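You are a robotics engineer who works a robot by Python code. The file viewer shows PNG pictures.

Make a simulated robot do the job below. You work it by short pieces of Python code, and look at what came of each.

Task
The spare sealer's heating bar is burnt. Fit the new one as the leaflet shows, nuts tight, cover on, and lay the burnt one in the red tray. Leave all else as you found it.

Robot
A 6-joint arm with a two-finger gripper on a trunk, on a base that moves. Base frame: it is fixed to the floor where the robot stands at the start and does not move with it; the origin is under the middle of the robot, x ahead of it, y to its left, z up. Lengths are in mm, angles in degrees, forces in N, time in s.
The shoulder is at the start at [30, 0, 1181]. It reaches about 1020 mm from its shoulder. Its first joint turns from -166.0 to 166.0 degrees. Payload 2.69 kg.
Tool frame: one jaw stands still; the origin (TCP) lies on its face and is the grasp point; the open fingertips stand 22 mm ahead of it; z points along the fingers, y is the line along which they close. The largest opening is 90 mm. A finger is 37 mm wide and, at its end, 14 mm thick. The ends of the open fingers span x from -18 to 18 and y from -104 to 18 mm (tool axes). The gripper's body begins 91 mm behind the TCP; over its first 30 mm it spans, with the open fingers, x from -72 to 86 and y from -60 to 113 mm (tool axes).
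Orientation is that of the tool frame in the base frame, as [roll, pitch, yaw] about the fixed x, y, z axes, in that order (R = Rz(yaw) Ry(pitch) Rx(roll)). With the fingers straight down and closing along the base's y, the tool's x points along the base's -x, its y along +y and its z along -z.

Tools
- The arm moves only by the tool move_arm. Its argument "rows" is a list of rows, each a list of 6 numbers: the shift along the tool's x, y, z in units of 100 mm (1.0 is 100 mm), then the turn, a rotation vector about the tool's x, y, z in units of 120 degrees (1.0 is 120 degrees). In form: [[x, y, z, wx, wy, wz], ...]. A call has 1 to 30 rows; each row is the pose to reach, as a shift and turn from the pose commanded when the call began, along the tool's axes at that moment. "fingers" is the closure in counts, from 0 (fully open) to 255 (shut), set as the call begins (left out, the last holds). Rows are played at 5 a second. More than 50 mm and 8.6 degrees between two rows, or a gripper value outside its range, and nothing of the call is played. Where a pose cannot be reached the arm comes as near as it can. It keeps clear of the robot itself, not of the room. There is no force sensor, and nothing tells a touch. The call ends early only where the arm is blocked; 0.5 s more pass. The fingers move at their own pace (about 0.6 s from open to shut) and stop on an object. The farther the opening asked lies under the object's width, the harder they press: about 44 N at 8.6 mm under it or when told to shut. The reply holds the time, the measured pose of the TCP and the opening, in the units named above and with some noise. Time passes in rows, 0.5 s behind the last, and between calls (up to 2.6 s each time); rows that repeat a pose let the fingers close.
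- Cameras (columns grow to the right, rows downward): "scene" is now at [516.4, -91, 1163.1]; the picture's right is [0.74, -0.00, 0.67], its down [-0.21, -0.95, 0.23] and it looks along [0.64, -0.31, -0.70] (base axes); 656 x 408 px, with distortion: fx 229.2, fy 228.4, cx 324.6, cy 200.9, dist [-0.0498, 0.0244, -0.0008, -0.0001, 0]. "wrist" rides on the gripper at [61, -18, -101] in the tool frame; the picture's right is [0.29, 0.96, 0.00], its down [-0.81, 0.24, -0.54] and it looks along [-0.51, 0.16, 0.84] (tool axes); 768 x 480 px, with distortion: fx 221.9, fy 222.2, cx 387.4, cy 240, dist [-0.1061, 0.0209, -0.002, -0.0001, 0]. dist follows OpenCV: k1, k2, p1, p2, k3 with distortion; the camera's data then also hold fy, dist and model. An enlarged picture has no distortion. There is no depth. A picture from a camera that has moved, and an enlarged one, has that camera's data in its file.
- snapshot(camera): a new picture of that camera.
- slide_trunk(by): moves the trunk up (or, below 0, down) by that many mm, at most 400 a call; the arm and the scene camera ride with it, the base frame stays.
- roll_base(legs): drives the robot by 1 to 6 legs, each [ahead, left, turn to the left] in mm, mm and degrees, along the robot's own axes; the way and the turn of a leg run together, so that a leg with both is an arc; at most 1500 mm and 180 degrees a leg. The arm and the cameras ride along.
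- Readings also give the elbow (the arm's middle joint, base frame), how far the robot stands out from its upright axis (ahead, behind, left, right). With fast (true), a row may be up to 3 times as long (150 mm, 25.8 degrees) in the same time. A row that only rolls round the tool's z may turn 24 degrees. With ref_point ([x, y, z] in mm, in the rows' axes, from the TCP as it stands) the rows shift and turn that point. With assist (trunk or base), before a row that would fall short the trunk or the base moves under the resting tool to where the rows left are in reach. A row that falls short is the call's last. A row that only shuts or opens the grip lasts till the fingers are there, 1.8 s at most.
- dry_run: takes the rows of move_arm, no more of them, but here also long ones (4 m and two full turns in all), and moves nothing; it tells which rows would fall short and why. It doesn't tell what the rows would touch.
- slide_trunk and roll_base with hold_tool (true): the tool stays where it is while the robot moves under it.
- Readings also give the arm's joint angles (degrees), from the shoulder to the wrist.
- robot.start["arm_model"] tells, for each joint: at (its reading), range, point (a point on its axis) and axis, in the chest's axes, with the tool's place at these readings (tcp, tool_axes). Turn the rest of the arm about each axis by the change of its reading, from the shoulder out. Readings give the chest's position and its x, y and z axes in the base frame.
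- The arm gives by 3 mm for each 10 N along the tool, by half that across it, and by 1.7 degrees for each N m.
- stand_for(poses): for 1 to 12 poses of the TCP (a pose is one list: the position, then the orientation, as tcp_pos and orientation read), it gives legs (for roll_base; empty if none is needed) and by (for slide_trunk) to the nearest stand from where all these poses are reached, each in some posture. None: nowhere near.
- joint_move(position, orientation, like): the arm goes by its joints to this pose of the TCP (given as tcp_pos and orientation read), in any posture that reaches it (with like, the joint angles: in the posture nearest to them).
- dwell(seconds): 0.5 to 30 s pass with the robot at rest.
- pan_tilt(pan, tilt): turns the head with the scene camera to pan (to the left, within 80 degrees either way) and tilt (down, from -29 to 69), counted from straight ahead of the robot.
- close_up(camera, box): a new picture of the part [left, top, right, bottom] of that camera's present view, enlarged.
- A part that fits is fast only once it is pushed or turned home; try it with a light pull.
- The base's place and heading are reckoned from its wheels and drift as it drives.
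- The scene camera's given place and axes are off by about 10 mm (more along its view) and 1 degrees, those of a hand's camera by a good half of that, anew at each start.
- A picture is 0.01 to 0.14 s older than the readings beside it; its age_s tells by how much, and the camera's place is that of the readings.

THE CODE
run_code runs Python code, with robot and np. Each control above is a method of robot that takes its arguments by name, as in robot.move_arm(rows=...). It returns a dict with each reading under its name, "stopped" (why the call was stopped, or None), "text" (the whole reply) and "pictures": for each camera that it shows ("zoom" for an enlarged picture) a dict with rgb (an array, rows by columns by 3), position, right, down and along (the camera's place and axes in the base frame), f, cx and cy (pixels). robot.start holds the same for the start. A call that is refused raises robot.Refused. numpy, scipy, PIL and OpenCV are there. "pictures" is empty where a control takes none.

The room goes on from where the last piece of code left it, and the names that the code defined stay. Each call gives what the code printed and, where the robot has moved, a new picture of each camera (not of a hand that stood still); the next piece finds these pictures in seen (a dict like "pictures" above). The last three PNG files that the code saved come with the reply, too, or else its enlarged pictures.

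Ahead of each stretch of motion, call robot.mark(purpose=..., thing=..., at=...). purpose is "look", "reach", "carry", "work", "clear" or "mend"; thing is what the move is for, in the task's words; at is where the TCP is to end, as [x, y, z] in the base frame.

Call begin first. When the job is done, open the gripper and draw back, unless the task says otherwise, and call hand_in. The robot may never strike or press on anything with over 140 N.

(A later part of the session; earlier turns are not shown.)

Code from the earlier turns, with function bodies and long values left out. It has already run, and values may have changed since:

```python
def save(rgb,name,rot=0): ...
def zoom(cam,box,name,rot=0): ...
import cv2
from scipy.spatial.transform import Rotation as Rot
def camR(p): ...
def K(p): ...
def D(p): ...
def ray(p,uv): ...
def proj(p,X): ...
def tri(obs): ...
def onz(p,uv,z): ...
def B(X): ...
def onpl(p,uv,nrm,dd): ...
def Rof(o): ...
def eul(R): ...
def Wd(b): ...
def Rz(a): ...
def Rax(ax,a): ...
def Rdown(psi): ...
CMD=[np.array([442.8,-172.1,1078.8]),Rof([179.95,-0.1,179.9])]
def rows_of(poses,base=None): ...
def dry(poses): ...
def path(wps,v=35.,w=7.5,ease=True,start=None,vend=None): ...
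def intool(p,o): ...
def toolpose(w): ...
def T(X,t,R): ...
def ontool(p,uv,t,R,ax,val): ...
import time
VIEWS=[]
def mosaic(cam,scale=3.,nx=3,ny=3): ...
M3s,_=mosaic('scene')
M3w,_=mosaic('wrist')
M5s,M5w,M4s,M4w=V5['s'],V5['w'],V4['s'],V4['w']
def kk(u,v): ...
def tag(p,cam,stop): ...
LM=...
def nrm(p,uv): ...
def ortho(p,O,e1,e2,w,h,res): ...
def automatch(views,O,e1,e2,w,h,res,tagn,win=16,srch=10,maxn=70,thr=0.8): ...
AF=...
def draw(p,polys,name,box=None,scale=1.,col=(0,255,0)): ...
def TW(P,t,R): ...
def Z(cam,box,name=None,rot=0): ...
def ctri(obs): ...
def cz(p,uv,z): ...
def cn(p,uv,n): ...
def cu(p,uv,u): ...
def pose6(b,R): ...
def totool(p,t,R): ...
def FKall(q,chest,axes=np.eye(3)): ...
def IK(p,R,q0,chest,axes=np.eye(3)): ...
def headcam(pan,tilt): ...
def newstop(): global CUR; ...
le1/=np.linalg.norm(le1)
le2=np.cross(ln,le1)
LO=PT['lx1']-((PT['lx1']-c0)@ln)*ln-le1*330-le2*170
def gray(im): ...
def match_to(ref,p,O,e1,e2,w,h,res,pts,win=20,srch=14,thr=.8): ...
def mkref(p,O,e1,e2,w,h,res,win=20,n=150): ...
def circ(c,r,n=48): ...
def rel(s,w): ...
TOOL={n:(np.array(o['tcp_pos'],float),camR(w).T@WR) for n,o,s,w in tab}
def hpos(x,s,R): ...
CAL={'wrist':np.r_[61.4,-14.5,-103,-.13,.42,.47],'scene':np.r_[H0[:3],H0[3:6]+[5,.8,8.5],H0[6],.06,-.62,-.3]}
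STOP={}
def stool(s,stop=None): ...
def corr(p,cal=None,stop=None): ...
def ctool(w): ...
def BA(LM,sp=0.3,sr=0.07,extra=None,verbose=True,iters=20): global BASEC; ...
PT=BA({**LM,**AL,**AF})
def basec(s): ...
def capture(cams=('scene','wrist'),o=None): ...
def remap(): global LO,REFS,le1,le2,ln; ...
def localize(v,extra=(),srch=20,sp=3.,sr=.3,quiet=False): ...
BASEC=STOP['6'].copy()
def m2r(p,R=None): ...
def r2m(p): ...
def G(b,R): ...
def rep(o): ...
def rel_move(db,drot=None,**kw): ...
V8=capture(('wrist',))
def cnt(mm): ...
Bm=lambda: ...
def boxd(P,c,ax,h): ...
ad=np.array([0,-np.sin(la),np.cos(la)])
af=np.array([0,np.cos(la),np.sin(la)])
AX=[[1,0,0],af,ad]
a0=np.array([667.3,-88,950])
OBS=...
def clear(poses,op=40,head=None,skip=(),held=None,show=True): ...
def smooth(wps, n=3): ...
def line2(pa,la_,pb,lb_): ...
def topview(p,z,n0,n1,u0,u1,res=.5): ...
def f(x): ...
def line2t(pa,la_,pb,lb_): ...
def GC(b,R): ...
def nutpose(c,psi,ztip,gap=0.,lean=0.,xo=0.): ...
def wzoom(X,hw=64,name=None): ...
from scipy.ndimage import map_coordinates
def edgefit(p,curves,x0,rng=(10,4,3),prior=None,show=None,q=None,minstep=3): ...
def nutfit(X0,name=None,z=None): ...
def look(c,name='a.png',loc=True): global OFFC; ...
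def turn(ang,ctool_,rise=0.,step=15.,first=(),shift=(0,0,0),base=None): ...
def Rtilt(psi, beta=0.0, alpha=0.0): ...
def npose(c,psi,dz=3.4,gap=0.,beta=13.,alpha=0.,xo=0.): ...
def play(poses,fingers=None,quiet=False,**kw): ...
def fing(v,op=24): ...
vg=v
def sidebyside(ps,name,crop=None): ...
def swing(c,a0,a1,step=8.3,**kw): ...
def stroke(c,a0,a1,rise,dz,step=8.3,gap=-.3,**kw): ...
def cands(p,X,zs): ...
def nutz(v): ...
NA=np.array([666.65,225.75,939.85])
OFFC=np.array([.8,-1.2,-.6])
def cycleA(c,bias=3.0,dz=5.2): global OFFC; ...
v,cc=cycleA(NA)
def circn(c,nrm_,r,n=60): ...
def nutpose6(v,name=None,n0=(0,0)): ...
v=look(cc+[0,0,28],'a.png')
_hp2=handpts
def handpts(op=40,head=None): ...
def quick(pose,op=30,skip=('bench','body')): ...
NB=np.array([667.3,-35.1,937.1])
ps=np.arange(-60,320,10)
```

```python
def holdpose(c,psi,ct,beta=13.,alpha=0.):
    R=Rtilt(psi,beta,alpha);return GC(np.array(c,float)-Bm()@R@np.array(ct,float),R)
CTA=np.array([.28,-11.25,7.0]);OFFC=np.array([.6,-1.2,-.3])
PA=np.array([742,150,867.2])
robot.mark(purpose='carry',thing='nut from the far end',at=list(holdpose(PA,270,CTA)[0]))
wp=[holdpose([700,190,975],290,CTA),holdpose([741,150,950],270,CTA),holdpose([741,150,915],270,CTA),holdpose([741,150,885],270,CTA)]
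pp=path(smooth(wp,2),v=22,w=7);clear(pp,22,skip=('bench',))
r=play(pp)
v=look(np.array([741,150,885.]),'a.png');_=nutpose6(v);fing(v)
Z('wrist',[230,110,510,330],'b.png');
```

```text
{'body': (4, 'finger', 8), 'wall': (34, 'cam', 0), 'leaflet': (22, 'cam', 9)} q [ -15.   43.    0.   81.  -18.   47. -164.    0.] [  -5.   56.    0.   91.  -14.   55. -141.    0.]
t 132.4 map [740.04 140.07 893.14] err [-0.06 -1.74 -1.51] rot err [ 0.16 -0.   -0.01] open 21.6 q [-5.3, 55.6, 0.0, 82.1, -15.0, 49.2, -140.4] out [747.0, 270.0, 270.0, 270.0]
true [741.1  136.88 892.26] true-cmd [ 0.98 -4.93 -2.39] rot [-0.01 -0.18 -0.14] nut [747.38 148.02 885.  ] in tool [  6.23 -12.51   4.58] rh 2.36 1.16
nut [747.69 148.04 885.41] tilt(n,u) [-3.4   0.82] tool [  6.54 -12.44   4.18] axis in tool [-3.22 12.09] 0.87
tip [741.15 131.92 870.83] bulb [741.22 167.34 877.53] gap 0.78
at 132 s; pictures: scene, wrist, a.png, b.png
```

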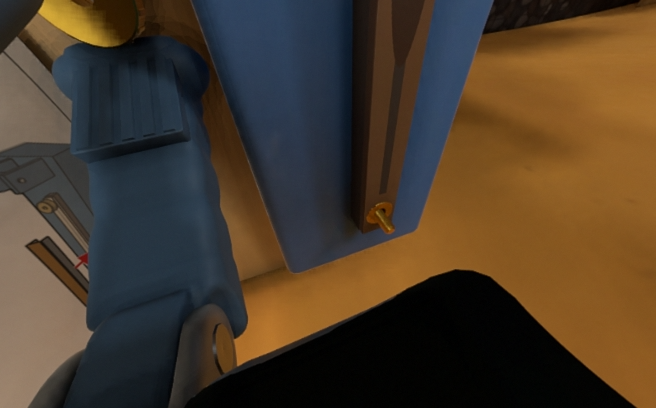

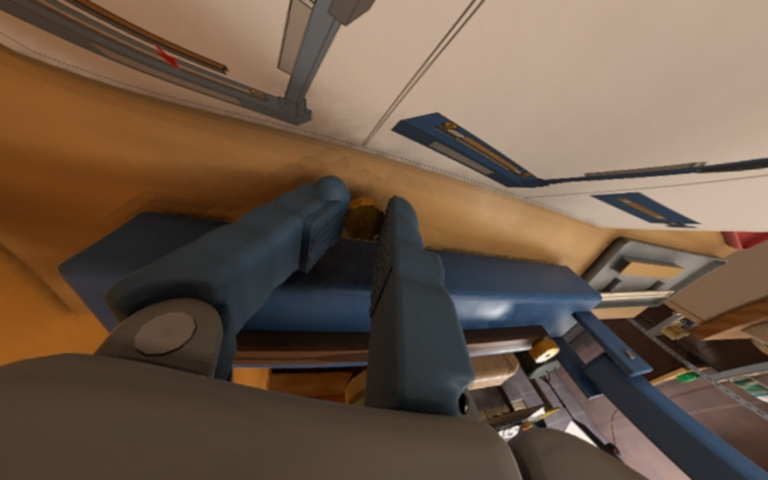

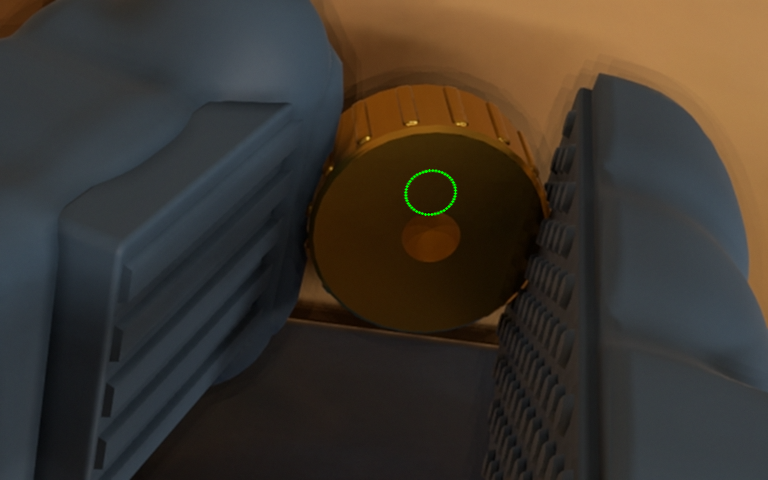

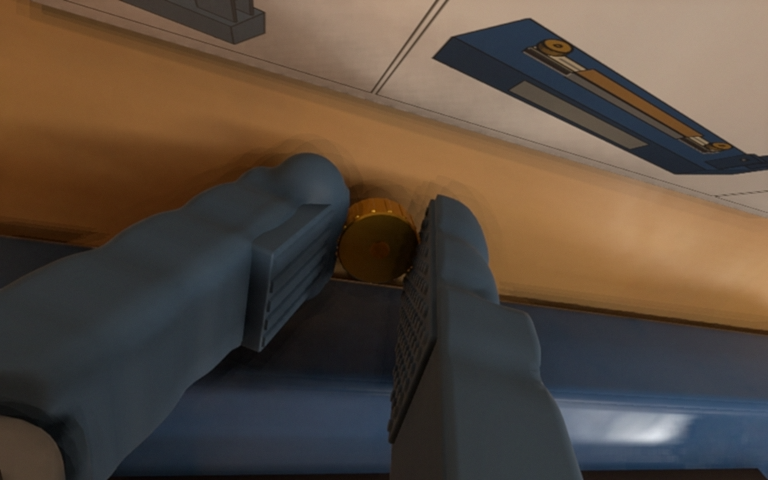

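```python
def nutfit(X0,name=None,z=None):
    p=wzoom(X0);z=X0[2] if z is None else z
    q=corr(p);g=np.log(cv2.GaussianBlur(np.asarray(p['rgb']).astype(np.float32),(0,0),1.5)+12)
    best=None
    for dx in np.arange(-6,6.1,.4):
        for dy in np.arange(-6,6.1,.4):
            c=np.array([X0[0]+dx,X0[1]+dy,z]);u=proj(q,np.r_[circ(c,2.35,16),circ(c,11.0,16),circ(c,3.25,16),circ(c,12.6,16)])
            val=np.stack([map_coordinates(g[...,k_],[u[:,1],u[:,0]],order=1,mode='nearest') for k_ in range(3)],1)
            d=np.linalg.norm(val[34:]-val[:34],axis=1);sc=np.percentile(d[:17],25)*2+np.mean(np.minimum(d[:17],.6))+.5*np.mean(np.minimum(d[17:],.6))
            if best is None or sc>best[0]: best=(sc,c)
    x,e,n=edgefit(p,lambda x:[circ([x[0],x[1],z],x[2],48)],[*best[1][:2],2.8],rng=(5,3),show=name)
    return np.array([x[0],x[1],z]),x[2],e,p
r=play([rel_move([0,0,z]) for z in (-5,-10,-13.5,-15.5,-16.5)])
v=look(np.array([741,148,868.]),'a.png');_=nutpose6(v);fing(v)
```

```text
t 134.0 map [740.16 140.24 878.14] err [ 0.08 -1.56 -0.01] rot err [ 0.16 -0.1  -0.01] open 21.6 q [-5.4, 57.1, 0.0, 81.5, -15.2, 48.2, -139.9] out [748.0, 270.0, 270.0, 270.0]
true [740.84 139.12 877.33] true-cmd [ 0.76 -2.68 -0.82] rot [-0.02 -0.3  -0.1 ] nut [741.23 148.48 868.  ] in tool [  0.32 -11.23   6.99] rh 2.88 0.22
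nut [741.15 148.49 867.97] tilt(n,u) [-0.13 -0.98] tool [  0.24 -11.25   7.02] axis in tool [ 0.17 13.86] 0.5
tip [740.95 134.16 855.9 ] bulb [740.98 169.58 862.59] gap -0.5
at 134 s; pictures: scene, wrist, a.png
```

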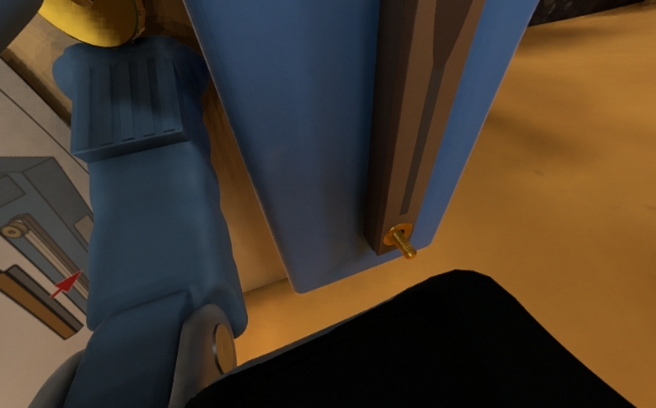

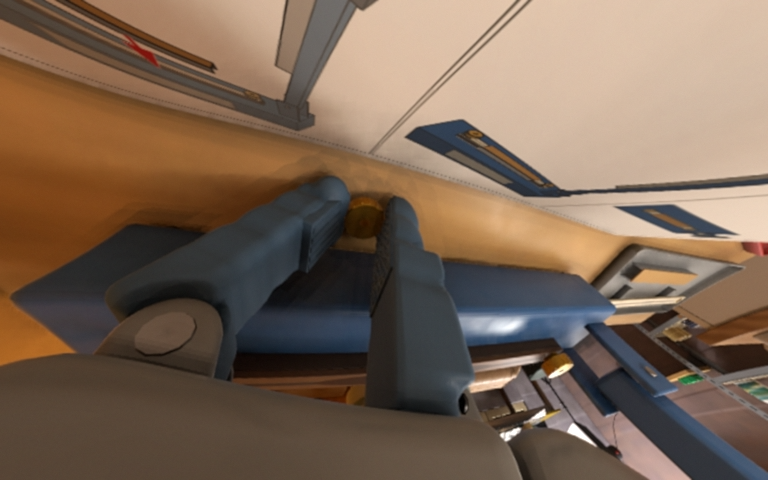

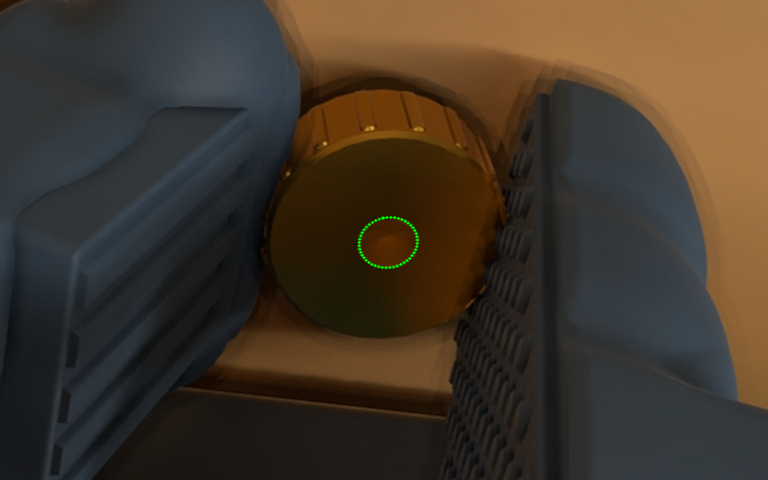

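```python
robot.mark(purpose='clear',thing='nut from the far end',at=list(rel_move([0,0,60])[0]))
r=play([rel_move([0,0,.5]),rel_move([0,-1.5,1.5])],fingers=cnt(30))
v=look(np.array([741,148.4,867.]),'a.png');X,_=nutpose6(v);fing(v);PARKA=B(X)
ps=np.arange(110,320,5)
for beta in (13,16):
    for alpha in (24,28,32,36,40):
        c=np.array([quick(npose(NB,a,3,2,beta,alpha,-11))[0] for a in ps]);ok=ps[c>=12]
        print(beta,alpha,''.join('#' if d>=14 else '+' if d>=6 else '.' for d in c),ok.min(),ok.max(),quick(npose(NB,ok.min()-5,3,2,beta,alpha,-11)),quick(npose(NB,ok.max()+5,3,2,beta,alpha,-11)),c[(ps>190)&(ps<240)])
```

```text
t 135.3 map [738.76 137.75 879.54] err [-1.32 -2.56 -0.11] rot err [ 0.06 -0.   -0.01] open 29.5 q [-5.3, 56.9, 0.0, 81.7, -15.3, 48.3, -140.1] out [747.0, 270.0, 270.0, 270.0]
true [741.14 136.98 879.07] true-cmd [ 1.05 -3.32 -0.58] rot [-0.04 -0.26 -0.1 ] nut [742.98 149.19 867.  ] in tool [  1.77 -14.63   9.01] rh 2.81 0.19
nut [742.61 149.15 866.55] tilt(n,u) [-2.77  0.79] tool [  1.4  -14.68   9.46] axis in tool [-2.51 12.15] 0.57
tip [741.22 132.02 857.64] bulb [741.25 167.44 864.32] gap 2.9
13 24 ..........++++#######+++++++++............ 175 250 (10, 'pad', 'cam') (8, 'pad', 'head') [17 16 15 14 13 12 12 11 11]
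13 28 ........+++############+++++++++.......... 165 260 (11, 'cheeks', 'jaw') (8, 'pad', 'head') [19 18 16 15 14 14 13 13 12]
13 32 .......++++##############++++###++........ 160 270 (10, 'cheeks', 'jaw') (8, 'pad', 'head') [21 19 18 17 16 15 14 14 13]
13 36 ......++++########################+....... 155 275 (10, 'cheeks', 'jaw') (11, 'arm', 'head') [23 21 20 19 18 17 16 15 15]
13 40 .....+++++#########################++..... 155 285 (11, 'cheeks', 'jaw') (6, 'arm', 'head') [25 23 22 20 19 18 17 16 16]
16 24 ..........+++##########+++++#++........... 175 255 (11, 'pad', 'cam') (9, 'pad', 'head') [18 17 16 15 14 14 13 13 13]
16 28 ........++++###################++......... 165 265 (11, 'cheeks', 'jaw') (9, 'pad', 'head') [20 19 18 17 16 15 15 14 14]
16 32 .......++++######################++....... 160 275 (10, 'cheeks', 'jaw') (8, 'pad', 'head') [22 21 20 19 18 17 16 16 15]
16 36 .......+++#########################+...... 160 280 (11, 'cheeks', 'jaw') (11, 'arm', 'head') [24 23 22 20 19 18 18 17 16]
16 40 ......++++##########################+..... 155 290 (10, 'cheeks', 'jaw') (5, 'arm', 'head') [26 25 23 22 21 20 19 18 18]
at 135 s; pictures: scene, wrist, a.png
```

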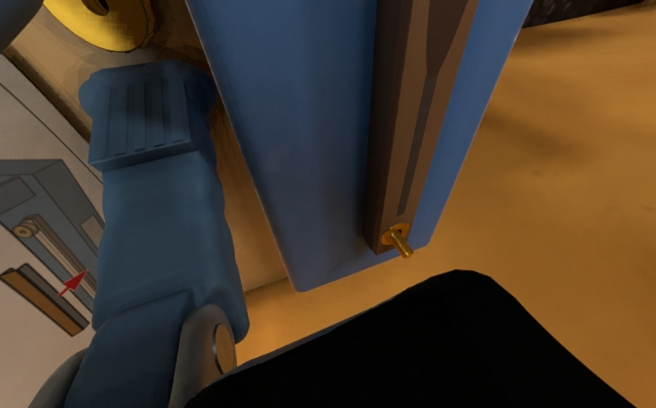

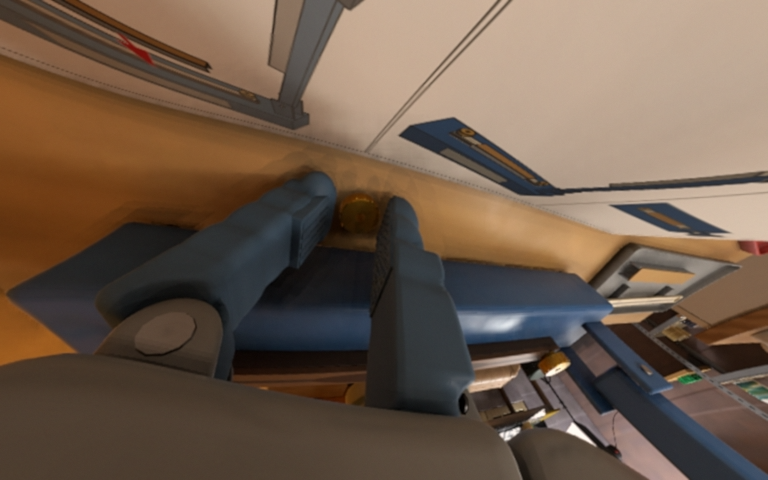

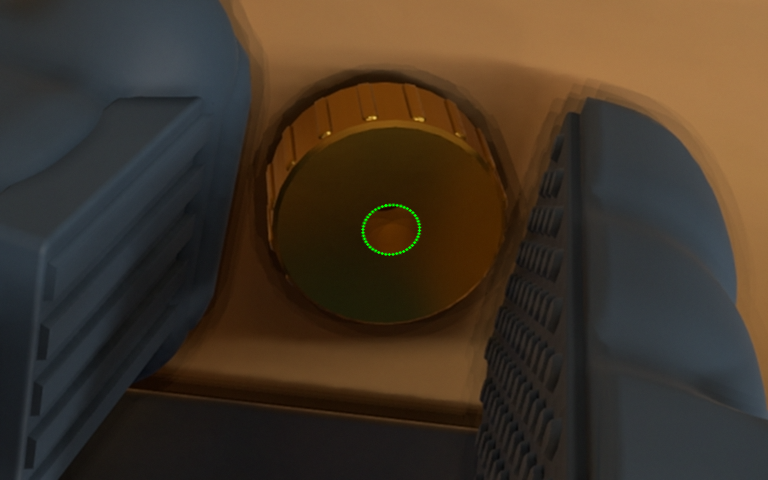

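```python
OBS['pad']=(a0+ad*222+af*10,AX,[9,10,100])
LB=dict(beta=16.,alpha=33.,xo=-11.)
OFFC=np.array([.6,-1.5,-.5])
b,qs=clear([npose(NB,a,3,2,**LB) for a in range(150,286,10)],30,skip=('bench','body'));print(qs.round(0))
for a in (150,155,160,270,275,280): print(a,quick(npose(NB,a,3,2,**LB),op=32))
p=npose(NB,200,3,0,**LB);print([B(r2m(p[0])+p[1]@x+Wd(OFFC)) for x in ([-11,0,22],[-18.5,0,22],[-11,-33,7.5],[-14,-33,7.5])])
hovB=npose(NB+[0,0,22],157,3,3,**LB)
def tp(b,R): return GC(b,R)
wp=[rel_move([0,0,45]),rel_move([-5,0,85]),tp([690,110,990],Rtilt(225,14,12)),tp([670,50,990],Rtilt(180,16,26)),npose(NB+[0,15,35],160,3,3,**LB),hovB]
pp=path(smooth(wp,2),v=30,w=8);print(len(pp));clear(pp,32,skip=('bench',));print(dry(pp))
```

```text
{'arm': (13, 'head', 13), 'pad': (9, 'head', 13), 'cheeks': (8, 'jaw', 0)} q [  -2.   33.    0.   87. -130.   27.  -59.    0.] [  8.  52.   0. 134. -10.  76. -34.   0.]
[[   8.   52.    0.   87.  -10.   76.  -34.    0.]
 [   6.   51.    0.   89.  -15.   74.  -39.    0.]
 [   5.   49.    0.   92.  -20.   71.  -44.    0.]
 [   3.   48.    0.   96.  -25.   67.  -48.    0.]
 [   1.   46.    0.   99.  -30.   63.  -52.    0.]
 [  -0.   44.    0.  104.  -36.   58.  -55.    0.]
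 [  -1.   43.    0.  108.  -43.   54.  -57.    0.]
 [  -2.   41.    0.  112.  -50.   49.  -59.    0.]
 [  -2.   39.    0.  117.  -59.   44.  -59.    0.]
 [  -2.   37.    0.  121.  -69.   39.  -58.    0.]
 [  -1.   36.    0.  125.  -81.   35.  -56.    0.]
 [   1.   35.    0.  129.  -95.   31.  -52.    0.]
 [   3.   33.    0.  132. -112.   28.  -46.    0.]
 [   6.   33.    0.  134. -130.   27.  -40.    0.]]
150 (7, 'cheeks', 'jaw')
155 (9, 'cheeks', 'jaw')
160 (12, 'cheeks', 'jaw')
270 (17, 'cheeks', 'finger')
275 (13, 'pad', 'head')
280 (9, 'pad', 'head')
[array([654.82, -42.47, 930.03]), array([652.66, -36.56, 925.94]), array([687.44, -27.68, 934.15]), array([686.57, -25.32, 932.52])]
19
{'arm': (22, 'jaw', 18), 'pad': (29, 'cam', 18), 'cheeks': (11, 'jaw', 18), 'body': (4, 'finger', 0), 'leaflet': (23, 'cam', 0)} q [  -6.   44.    0.   81.  -18.   50. -141.    0.] [  7.  56.   0.  90. -13.  77. -38.   0.]
every row is in reach
at 135 s; pictures: scene, wrist
```

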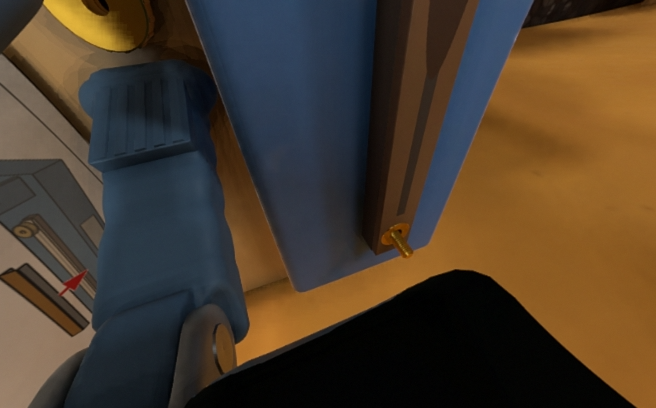

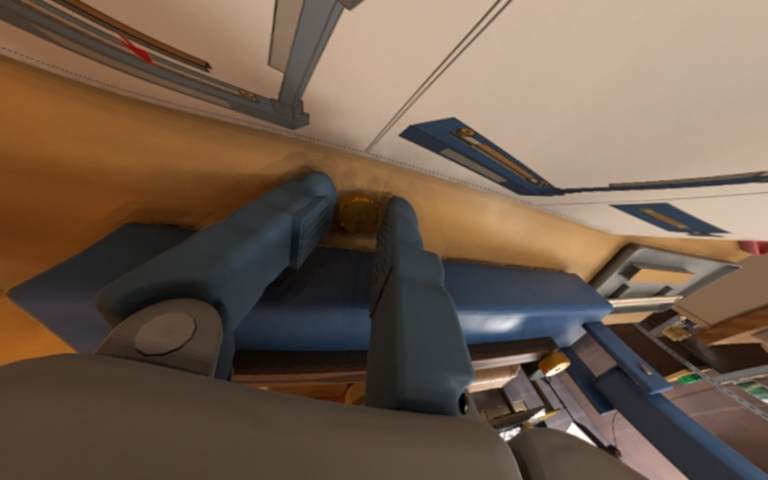

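```python
robot.mark(purpose='reach',thing='nut at the hinge end',at=list(npose(NB,157,3,0,**LB)[0]))
r=play(pp)
v=look(NB,'a.png');nutz(v);save(v['w']['rgb'],'m_w.png')
t,R=ctool(v['w']);print(STOP[v['name']]-basec(v['name']))
W=seen['wrist']
```

```text
t 140.3 map [656.82 -31.87 974.09] err [ 0.71 -2.38 -2.17] rot err [0.09 0.14 0.33] open 29.5 q [7.0, 48.6, 0.0, 89.5, -13.5, 76.2, -38.4] out [696.0, 270.0, 270.0, 270.0]
true [655.52 -32.86 973.8 ] true-cmd [-0.6  -3.37 -2.46] rot [0.05 0.26 0.21] nut [667.06 -34.65 937.1 ] in tool [-22.35 -19.1   24.88] rh 2.8 0.26
free fit [667.36 -34.9  939.37] 0.8
[-1.59 -0.37 -0.29 -0.03 -0.    0.06]
at 140 s; pictures: scene, wrist, a.png
```

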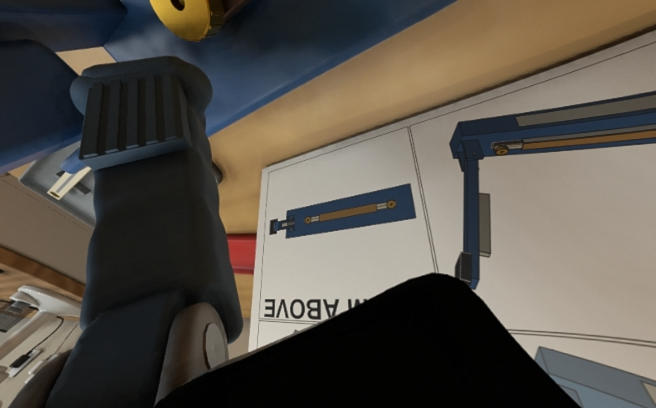

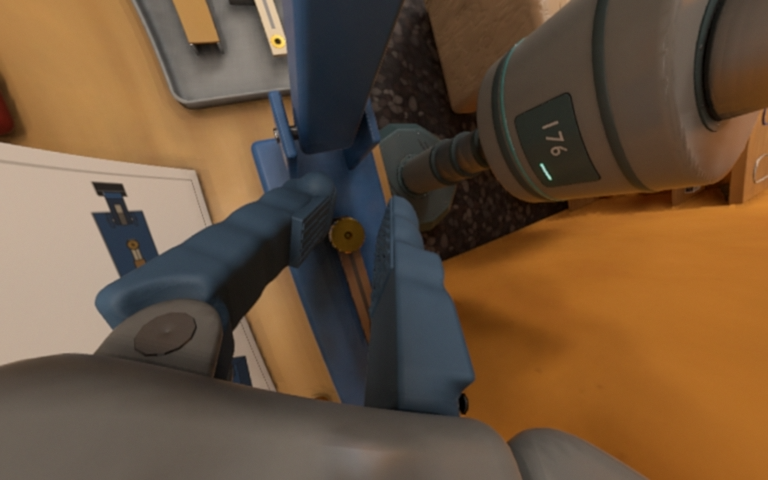

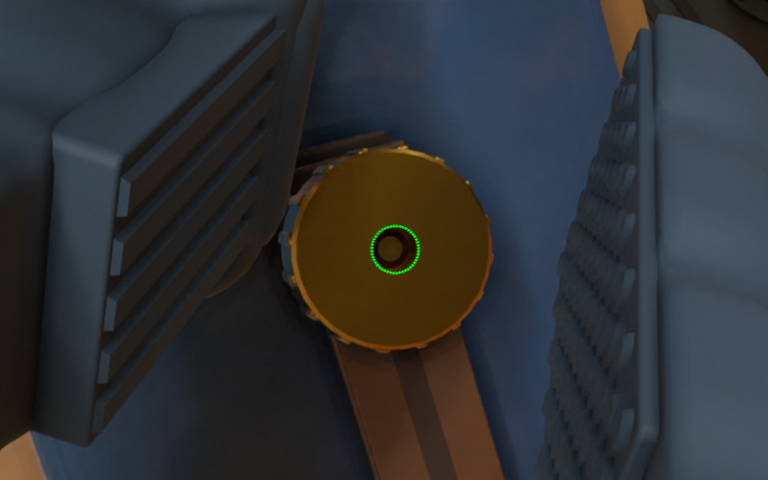

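```python
NB=np.array([667.06,-34.65,937.1]);OFFC=np.array([-.2,-2.8,-1.5])
r=play(path([npose(NB,157,1.0,3,**LB)],v=7),fingers=cnt(33))
def fingB(v,xo=-11):
    t,R=ctool(v['w']);x=T(v['nut'],t,R);xx=T(v['nut']-[0,0,3],t,R)[0]
    print('low tip',B(t+R@[-18.5,0,22]),'bulb',B(t+R@[xx,-33,7.5]),'xo',round(xx,2),'gap',round(-x[1]-12.15*np.sqrt(1-R[2,1]**2)+.5*R[2,1],2))
    return xx,-x[1]-12.15*np.sqrt(1-R[2,1]**2)+.5*R[2,1],v['nut'][2]-(t+R@[xx,-33,7.5])[2],B(t-r2m(CMD[0]))
v=look(NB,'a.png');m=fingB(v)
```

```text
t 141.6 map [656.77 -29.15 957.29] err [-0.34 -1.23  0.02] rot err [-0.08 -0.25  0.2 ] open 32.7 q [6.6, 50.2, 0.0, 89.3, -13.7, 74.6, -37.5] out [697.0, 270.0, 270.0, 270.0]
too few 4
true [656.92 -30.73 955.77] true-cmd [-0.2 -2.8 -1.5] rot [-0.2  -0.19  0.16] nut [668.8  -35.88 937.1 ] in tool [-10.11 -16.71  11.6 ] rh 2.79 0.24
low tip [652.98 -24.78 927.92] bulb [684.69 -41.41 935.82] xo -11.75 gap 4.99
at 142 s; pictures: scene, wrist, a.png
```

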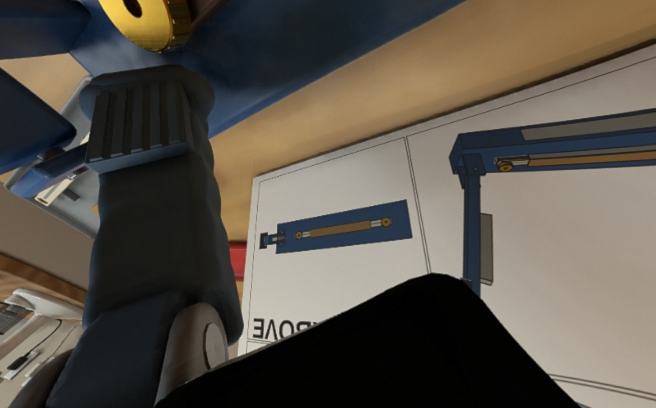

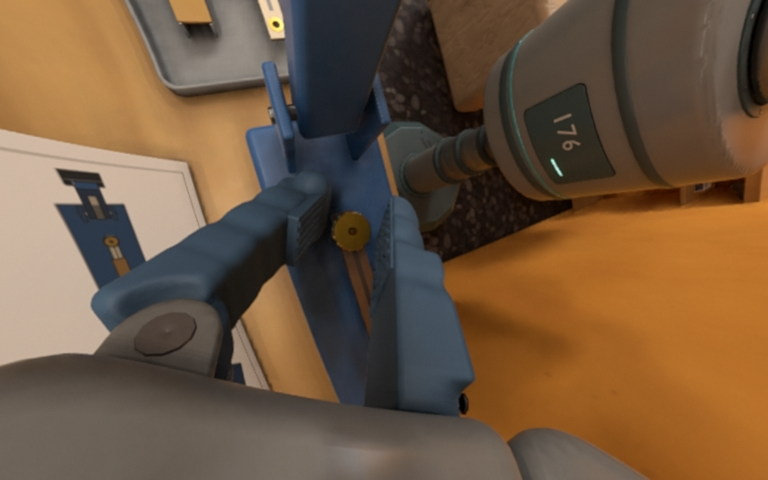

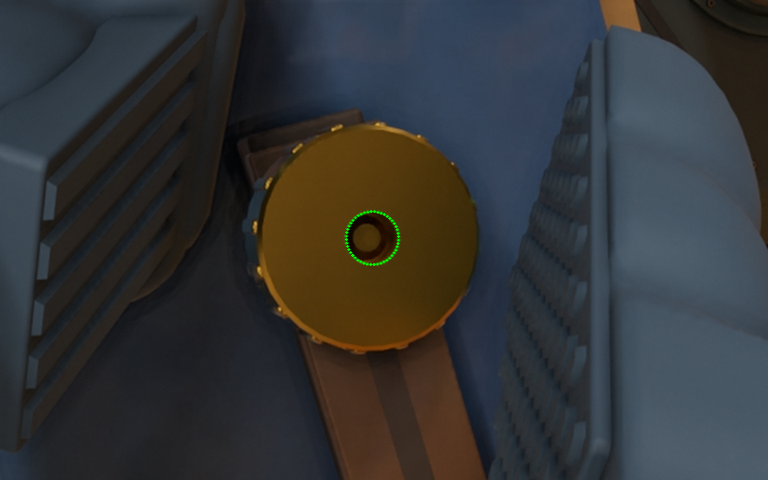

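```python
def mkref2(p,win=20,n=260,md=11):
    g=gray(ortho(p,LO,le1,le2,1650,850,.4)[0]);m=cv2.erode(cv2.morphologyEx((g>60).astype(np.uint8),cv2.MORPH_CLOSE,np.ones((75,75))),np.ones((2*win+3,2*win+3)))
    c=cv2.goodFeaturesToTrack(g,n,0.004,md,mask=m,blockSize=7)[:,0].astype(int)
    bb=np.array([B(LO+le1*x*.4+le2*y*.4) for x,y in c]);c=c[(bb[:,2]>860)&(bb[:,1]>-114)&(bb[:,1]<300)&(bb[:,2]<1100)]
    return dict(ref=g,O=LO,e1=le1,e2=le2,w=1650,h=850,res=.4,pts=c)
REFS=[mkref2(M5w),mkref2(M3s)]
v['s'],_=mosaic('scene');tag(v['s'],'scene',v['name'])
s=v['name'];STOP[s][:3]+=Wd([-1.7,1.2,1])
for c in 'sw': print(c,[len(match_to(p=v[c],srch=20,thr=.75,**rf)) for rf in REFS])
vprev=VIEWS[-2];print('prev',[len(match_to(p=vprev['w'],srch=8,thr=.75,**rf)) for rf in REFS])
save(np.vstack([ortho(p,LO,le1,le2,1650,850,.4)[0][:,:] for p in (M3s,v['w'],v['s'])])[::2,::2],'a.png')
```

```text
s [18, 31]
w [1, 13]
prev [1, 17]
at 142 s; pictures: a.png
```

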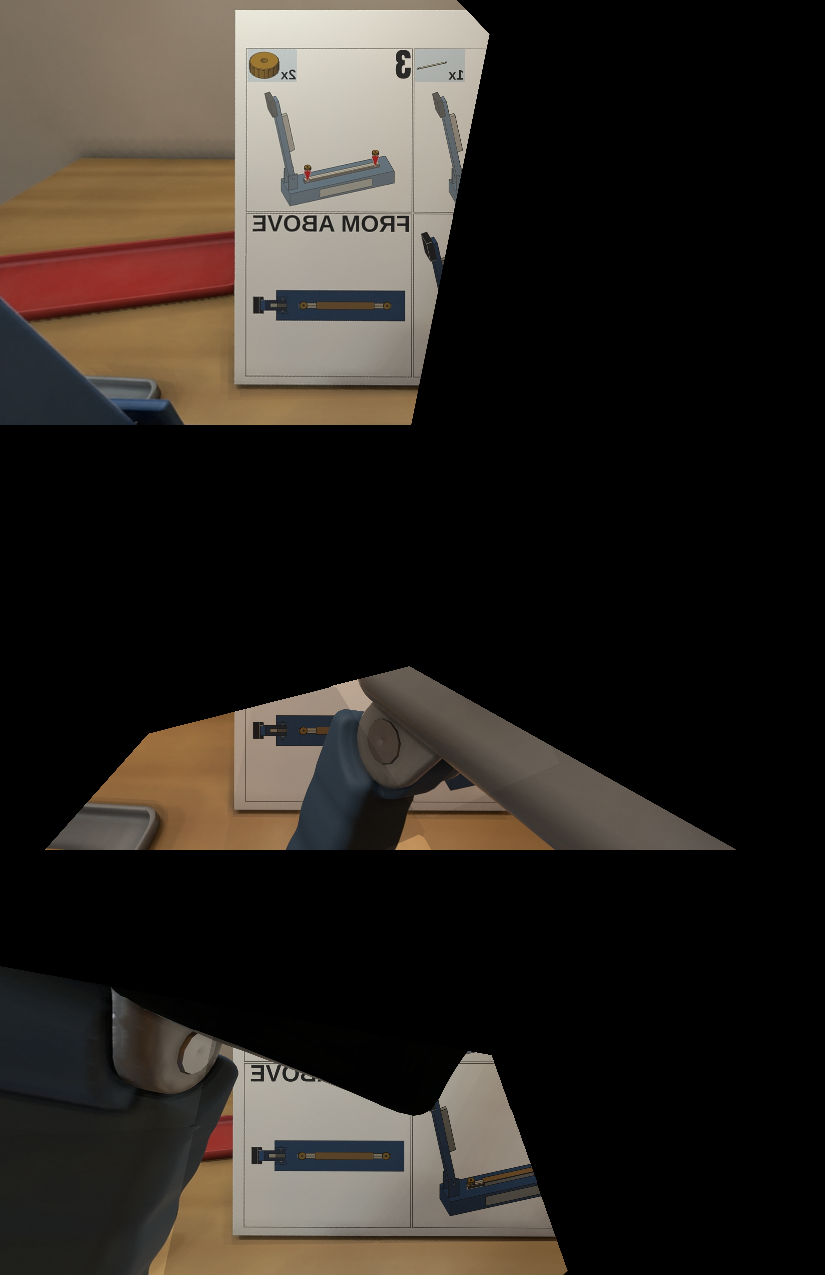

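```python
_mt=match_to
def match_to(**kw): kw.setdefault('thr',.78);return _mt(**kw)
localize(v)
for i,vv in enumerate(VIEWS): print(i,vv['name'],'s' in vv,B(TOOL[vv['name']][0]).round(0),round(np.degrees(np.arctan2(*B(TOOL[vv['name']][1][:,1])[1::-1]))),end=' | ')
use=[vv for vv in VIEWS if vv['name'] in ('6','7','13','14','15','18','20','21','22')]+[VIEWS[-6],VIEWS[-2],VIEWS[-1]]
tr={}
for ri,(rf,rp) in enumerate(zip(REFS,(M5w,M3s))):
    rf2=dict(rf);rf2['pts']=rf['pts'][::2] if ri==0 else rf['pts']
    for p in [vv[c] for vv in use for c in 'sw' if c in vv]+[x for x in (M5w,M3s,M3w,M5s) if x is not rp]:
        for X,p_,uv in match_to(p=p,srch=8,thr=.85,**rf2):
            key=f'autoR{ri}_{X[0]:.1f}_{X[1]:.1f}_{X[2]:.1f}'
            tr.setdefault(key,[(rp,tuple(proj(corr(rp),[X])[0]))]).append((p,tuple(uv)))
tr={k_:o for k_,o in tr.items() if len(o)>=3};print(len(tr),sum(map(len,tr.values())))
LM2={k_:list(o) for k_,o in LM.items()}
for vv in use:
    if 'nut' in vv and vv['name'] in ('15','18'): LM2['nutA'].append((vv['z'],tuple(proj(corr(vv['z']),[vv['nut']])[0])))
CAL0={k_:x.copy() for k_,x in CAL.items()};PT0=dict(PT);BASEC0=BASEC.copy();STOP0=dict(STOP)
t0=time.time();PT=BA({**LM2,**tr,**AF},sp=1.0,sr=.1,iters=8);print(time.time()-t0)
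print('floor',np.median([PT[n][2] for n in AF]))
```

```text
loc 37 66 med 0.36 dpos [-1.67  1.67 -0.27] drot [-0.23  0.07 -0.2 ] vs base [-0.93  0.39 -1.06] [-0.19 -0.03 -0.03] sd [0.16 0.19 0.33 0.08 0.12 0.06]
0 3 True [ 544.   29. 1073.] 101 | 1 4 True [ 671.   98. 1017.] 1 | 2 5 True [ 671.   98. 1017.] 1 | 3 6 True [ 675.   90. 1016.] 1 | 4 7 True [684.  93. 937.] 0 | 5 8 False [679.  95. 932.] 0 | 6 9 False [680.  94. 934.] 0 | 7 10 True [ 748. -398.  951.] 1 | 8 11 True [ 745. -314.  878.] 2 | 9 12 True [ 748. -311.  880.] 2 | 10 13 True [676. 216. 995.] -40 | 11 14 False [681. 214. 950.] -40 | 12 15 False [677. 215. 949.] -40 | 13 16 False [676. 216. 951.] -40 | 14 17 False [676. 218. 952.] -36 | 15 18 False [679. 221. 949.] -20 | 16 19 False [676. 221. 948.] -20 | 17 20 False [676. 225. 948.] 14 | 18 21 False [660. 229. 948.] 164 | 19 22 False [671. 219. 950.] -52 | 20 23 False [676. 220. 948.] -20 | 21 24 False [673. 220. 951.] -52 | 22 25 False [673. 220. 951.] -52 | 23 26 False [678. 222. 949.] -20 | 24 27 False [672. 218. 950.] -52 | 25 28 False [677. 222. 950.] -20 | 26 29 False [671. 217. 951.] -52 | 27 30 False [677. 221. 950.] -20 | 28 31 False [670. 217. 952.] -51 | 29 32 False [671. 215. 983.] -52 | 30 33 False [740. 139. 893.] -90 | 31 34 False [741. 139. 878.] -90 | 32 35 False [739. 137. 879.] -90 | 33 36 False [658. -33. 973.] 148 | 34 37 True [658. -30. 956.] 148 | 192 1593
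rms 0.2518080145974258 n 1807 it 7
scene [  -1.19   90.17 -163.92    5.74  -23.74  113.91   -3.58   -0.07   -0.77   -0.19] [1.11 0.83 1.29 1.12 0.6  0.68 0.79 0.05 0.05 0.04]
wrist [  63.8   -14.63 -107.37   -0.04    0.37    0.64] [0.46 0.4  1.17 0.03 0.05 0.05]
base [-0.76  1.11 -0.43 -0.01  0.03 -0.01] [0.79 0.65 0.58 0.07 0.07 0.07]
0 [ 0.64 -0.84  0.92 -0.03 -0.05 -0.03]
1 [ 0.85 -0.79  0.35 -0.01 -0.03 -0.05]
2 [ 0.31  1.01  0.06  0.02 -0.03 -0.01]
3 [-0.7   0.42  0.31  0.04  0.03  0.06]
4 [ 0.25  0.14 -0.18 -0.01 -0.01  0.04]
5 [-0.89  0.32 -0.5  -0.03  0.    0.  ]
6 [-0.02  0.37  0.83  0.01  0.02 -0.06]
7 [-0.12 -1.12  0.22  0.03 -0.04 -0.05]
13 [ 1.01  0.07  1.12  0.02 -0.1   0.02]
14 [ 0.53 -0.04 -0.4   0.04  0.08  0.1 ]
15 [-1.08  0.74 -0.11 -0.    0.04 -0.04]
18 [-0.77  0.04 -0.61 -0.03 -0.05  0.06]
20 [ 0.53  0.58  0.18 -0.03  0.05  0.03]
21 [ 0.14 -0.23  0.55  0.   -0.01 -0.01]
22 [ 0.75 -1.   -0.91 -0.08  0.02 -0.01]
32 [ 0.28 -0.16 -0.27  0.05 -0.   -0.01]
36 [-0.69  0.12 -0.36 -0.02 -0.    0.02]
37 [-0.56  0.64 -0.67  0.03 -0.    0.01]
nutB [667.05 -35.3  936.56] [0.57 0.7  1.49] [0.51 0.22 0.74 0.34 0.85 1.23 0.77 0.69]
nutA [667.07 226.15 936.84] [0.72 0.66 1.48] [0.76 0.28 0.34 1.02 0.24 0.16]
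cBf [678.67   5.05 924.78] [0.58 0.64 1.51] [0.55 1.18 0.61 1.26 0.26 0.97 0.39 0.29]
cBn [655.67   5.19 925.28] [0.57 0.62 1.52] [0.44 0.12 1.14 1.69 1.   0.92 1.49]
cAn [655.59 185.5  926.51] [0.74 0.64 2.16] [0.05 0.86 0.42]
cAf [678.5  185.73 925.74] [0.87 0.64 2.47] [0.13 1.09 0.53]
eye1 [ 680.26 -223.05  867.  ] [0.72 1.37 1.89] [0.47 0.54 0.65 0.41]
eye2 [ 687.32 -483.76  867.29] [1.48 3.59 2.46] [0.25 0.11 0.39]
lx1 [841.23  19.28 974.28] [1.1  0.99 1.57] [0.63 0.77 0.09]
lx2 [775.21  20.17 861.22] [0.78 0.76 1.85] [0.4  0.81 1.23 0.6 ]
lx3 [ 772.58 -113.44  861.17] [0.74 1.58 2.47] [0.46 0.29]
lx4 [ 907.2    18.04 1088.48] [1.23 1.11 1.34] [0.71 0.27]
lBR [ 769.44 -122.36  855.41] [0.73 1.38 2.15] [0.69 0.62 0.29]
lTR [ 922.92 -127.13 1114.86] [6.27 8.4  2.05] [0.27 0.07 0.94]
padn [ 661.85  -88.12 1074.07] [0.66 0.86 1.33] [0.32 0.14]
padf [ 672.63  -88.   1074.73] [0.67 0.88 1.33] [1.26 0.36]
3.670955181121826
floor -3.44338038005325
at 142 s; pictures: none, as the robot has not moved
```

```python
LPts=np.array([PT[n] for n in tr]);c0=np.median(LPts,0);ln=np.linalg.svd(LPts-c0)[2][2];d=(LPts-c0)@ln;good=np.abs(d-np.median(d))<1;c0=LPts[good].mean(0);ln=np.linalg.svd(LPts[good]-c0)[2][2];print('rms',((LPts[good]-c0)@ln).std(),good.sum())
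if ln[2]<0: ln=-ln
le1=np.cross(ln,[0,0,1]);le1/=np.linalg.norm(le1);le2=np.cross(ln,le1)
LO=PT['lx1']-((PT['lx1']-c0)@ln)*ln-le1*330-le2*170
REFS=[mkref2(M5w),mkref2(M3s)]
localize(v,srch=6)
print('top',ctri([(M3s,(876,449)),(M5s,(1159,630)),(M5w,kk(1066,904))]),'touch',B(ctool(V8['w'])[0]))
localize(V8,srch=8);print('touch',B(ctool(V8['w'])[0]))
def look(c,name='a.png',loc=True,cams=('scene','wrist')):
    v=capture(cams)
    s=v['name']; STOP[s][:3]=.5*(r2m(CMD[0])+Wd(OFFC)-TOOL[s][0])+.5*STOP[s][:3]
    if loc: localize(v,quiet=True,sr=.15)
    t,R=ctool(v['w']);X,rh,e,p=nutfit(Wd(c),name)
    print('true',B(t),'true-cmd',B(t-r2m(CMD[0])),'rot',B(Rot.from_matrix(R@(Rot.from_rotvec(np.radians(BASEC[3:])).as_matrix()@CMD[1]).T).as_rotvec(degrees=True)),'nut',B(X),'in tool',T(X,t,R),'rh',round(rh,2),round(e,2))
    v['nut']=X;v['z']=p;v['cmd']=(CMD[0].copy(),CMD[1].copy());return v
NB=np.array([667.05,-35.0,936.6])
v=look(NB);m=fingB(v)
Zs=Z('scene',[125,0,245,75]);draw(Zs,[circ(v['nut'],11.5),circ(v['nut'],2.8)],'b.png')
```

```text
rms 0.033886116141713774 90
loc 37 66 med 0.15 dpos [-1.92  1.07 -1.1 ] drot [ 0.    0.02 -0.  ] vs base [-0.77  0.36 -0.68] [ 0.02 -0.    0.  ] sd [0.14 0.16 0.27 0.06 0.09 0.05]
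top (array([643.73, -84.56, 908.4 ]), [0.1, 0.1, 0.2]) touch [679.83  95.34 931.49]
loc 8 120 med 0.1 dpos [ 0.25  0.33 -1.12] drot [-0.02  0.08 -0.03] vs base [ 1.38 -0.37 -0.64] [-0.    0.06 -0.02] sd [0.07 0.09 0.18 0.03 0.06 0.04]
touch [678.9   95.12 931.08]
true [655.6  -29.36 955.4 ] true-cmd [-1.11 -0.86 -0.65] rot [-0.18 -0.19  0.16] nut [666.55 -34.75 936.6 ] in tool [ -9.66 -16.08  12.27] rh 2.81 0.32
low tip [651.68 -23.41 927.55] bulb [683.28 -40.31 935.73] xo -11.29 gap 4.36
at 142 s; pictures: a.png, b.png
```

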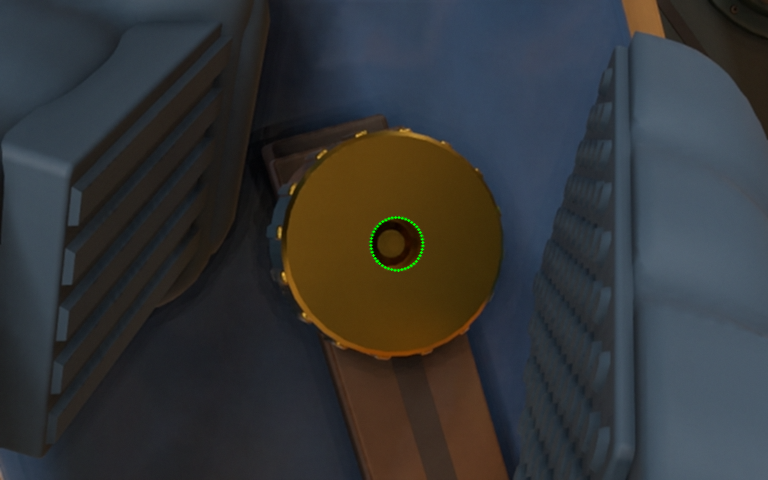

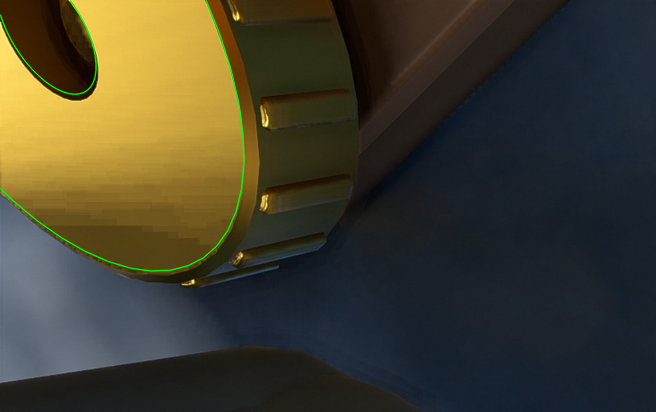

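```python
NB=np.array([666.55,-34.75,936.6]);OFFC=m[3].copy()
r=play([npose(NB,157,2.8,2,**LB),npose(NB,157,3.7,0.2,**LB)],quiet=True)
v=look(NB);m=fingB(v);print(m)
```

```text
true [658.41 -32.67 953.26] true-cmd [-1.2  -1.82  0.04] rot [-0.06 -0.19 -0.07] nut [666.51 -35.06 936.6 ] in tool [ -9.9  -11.71  10.65] rh 2.82 0.22
low tip [654.49 -26.64 925.43] bulb [686.07 -43.58 933.4 ] xo -11.53 gap -0.0
(np.float64(-11.534138598655531), np.float64(-0.0019628163485125166), np.float64(3.1966354463882), array([-1.2 , -1.82,  0.04]))
at 142 s; pictures: scene, wrist, a.png
```

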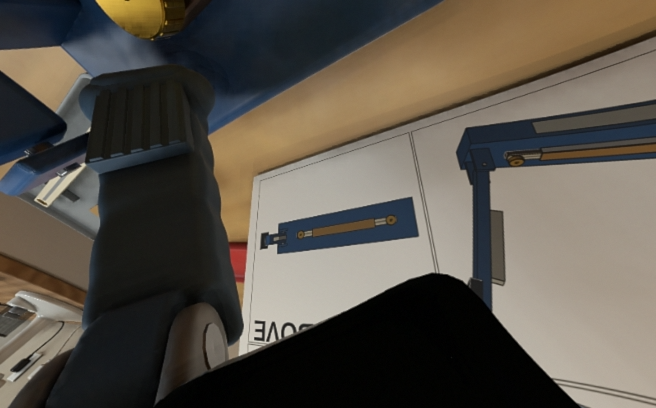

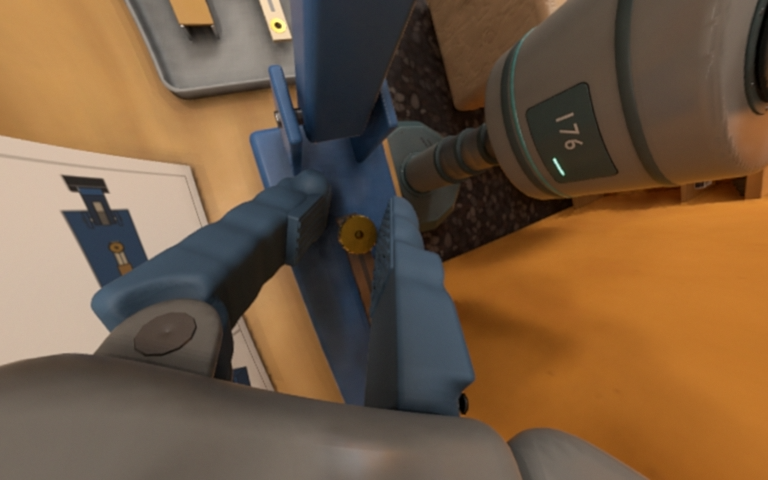

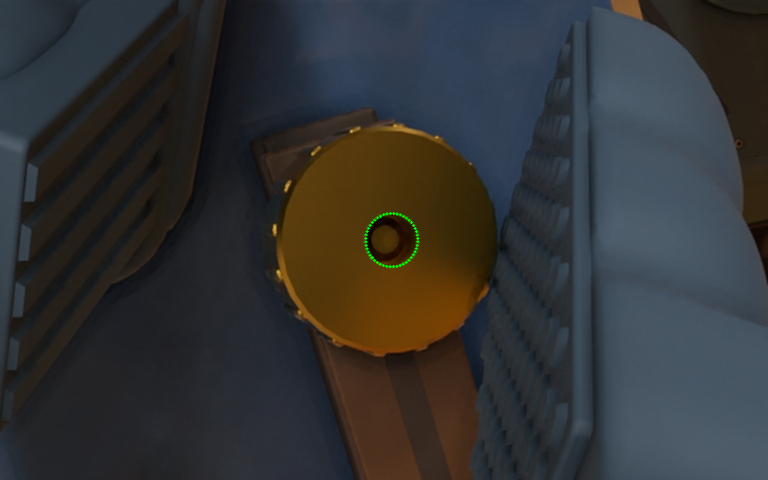

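```python
robot.mark(purpose='work',thing='nut at the hinge end',at=list(npose(NB,272,3,0,**LB)[0]))
r=play([tuple(CMD)]*2,fingers=cnt(13))
vg=look(NB);m=fingB(vg)
if 19<r['opening']<25:
    t,R=ctool(vg['w']);CT=T(vg['nut'],t,R)
    r=play(turn(34,CT,rise=.1,step=7,first=(2,3,4)))
    v=look(NB,'b.png');m=fingB(v);sidebyside([vg['z'],v['z']],'a.png')
```

```text
t 143.3 map [659.83 -33.76 953.88] err [ 0.22 -2.91  0.66] rot err [ 0.01 -0.17  0.05] open 21.1 q [7.1, 50.7, 0.0, 88.7, -13.6, 74.8, -37.8] out [699.0, 270.0, 270.0, 270.0]
true [659.24 -32.38 952.98] true-cmd [-0.37 -1.54 -0.24] rot [-0.09 -0.22 -0.06] nut [666.54 -34.56 936.6 ] in tool [ -9.66 -10.88  10.72] rh 2.83 0.2
low tip [655.33 -26.37 925.15] bulb [686.83 -43.49 933.28] xo -11.29 gap -0.84
t 145.4 map [660.61 -35.5  954.08] err [ 0.96 -0.23  0.76] rot err [ 0.23 -0.28  0.16] open 20.5 q [1.1, 45.8, 0.0, 99.7, -30.8, 62.6, -52.0] out [659.0, 270.0, 270.0, 270.0]
true [659.42 -36.73 952.54] true-cmd [-0.23 -1.46 -0.78] rot [ 0.14 -0.58  0.02] nut [666.63 -35.16 936.6 ] in tool [ -8.85 -10.61  10.84] rh 2.8 0.26
low tip [652.98 -33.89 924.67] bulb [688.74 -31.09 933.46] xo -10.48 gap -1.13
at 145 s; pictures: scene, wrist, b.png, a.png
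```

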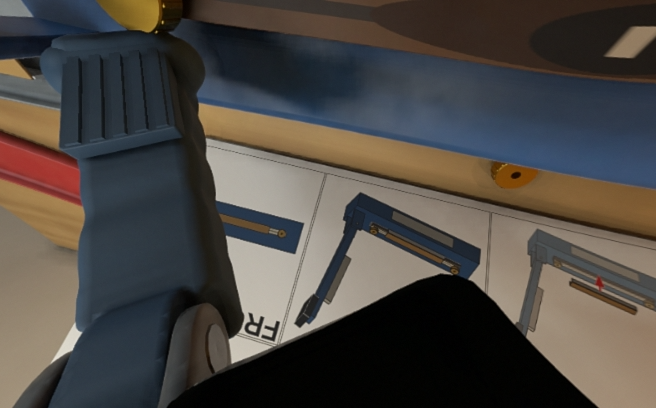

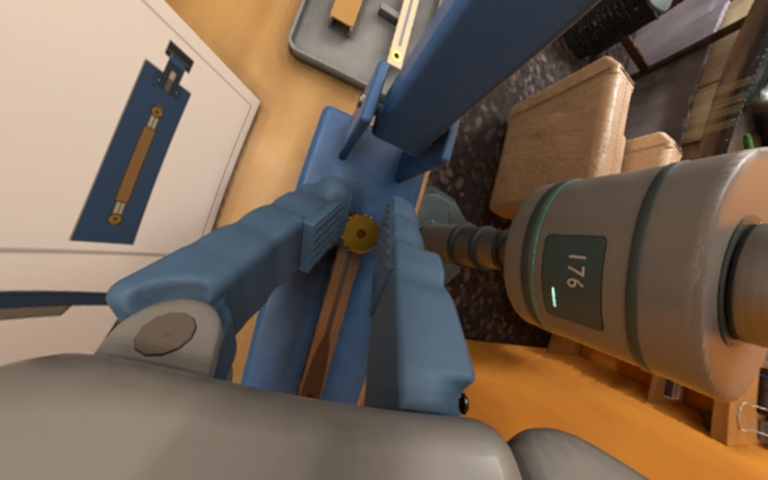

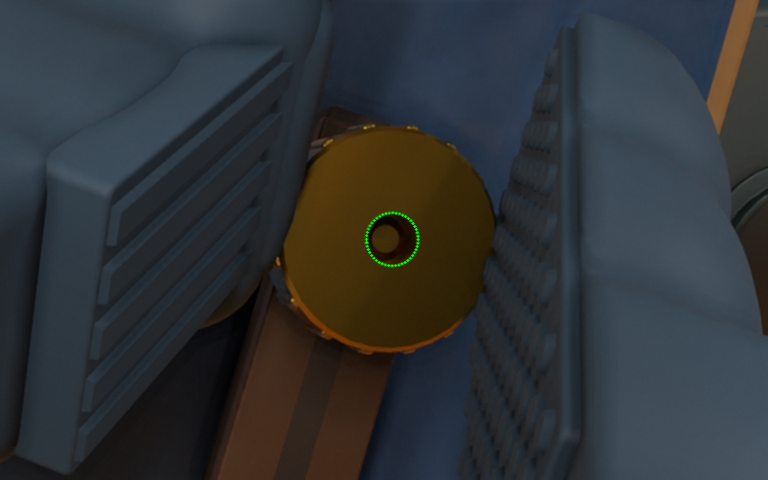

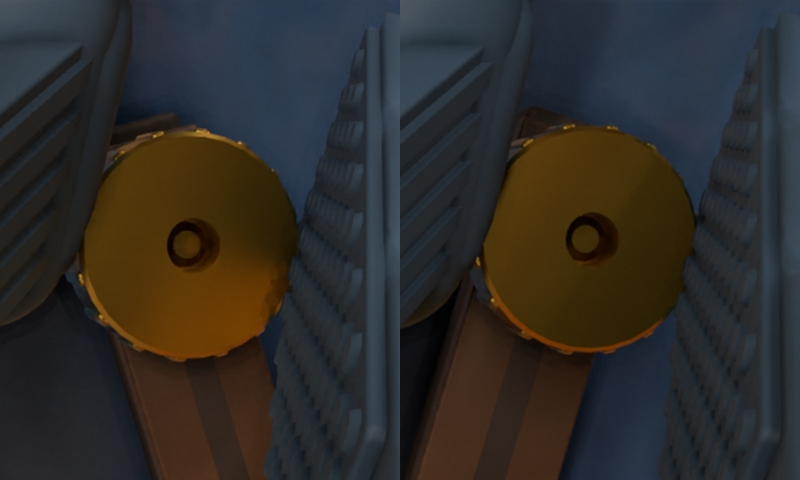

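```python
OFFC=np.array([-.2,-1.4,-.5])
pp=stroke(NB,191,272,.6,3.0,gap=-.9,**LB);clear(pp,22,skip=('bench','body'))
vg=v
r=play(pp)
v=look(NB+[0,0,.25],'b.png');m=fingB(v);sidebyside([vg['z'],v['z']],'a.png')
```

```text
{'arm': (24, 'head', 10), 'pad': (17, 'head', 10), 'cheeks': (19, 'finger', 6)} q [  -2.   33.    0.  101. -113.   28.  -60.    0.] [  3.  46.   0. 132. -33.  61. -46.   0.]
t 147.8 map [666.9  -41.66 953.48] err [-0.45 -1.04 -0.89] rot err [ 0.32 -0.07  0.06] open 20.5 q [2.7, 32.8, 0.0, 132.6, -114.4, 28.0, -44.9] out [548.0, 270.0, 270.0, 270.0]
true [667.08 -41.82 954.3 ] true-cmd [-0.27 -1.2  -0.06] rot [ 0.32  0.13 -0.22] nut [666.69 -34.95 936.85] in tool [ -9.64 -10.55  12.16] rh 2.85 0.12
low tip [663.21 -47.85 926.47] bulb [665.55 -12.09 934.66] xo -11.27 gap -1.18
at 148 s; pictures: scene, wrist, b.png, a.png
```

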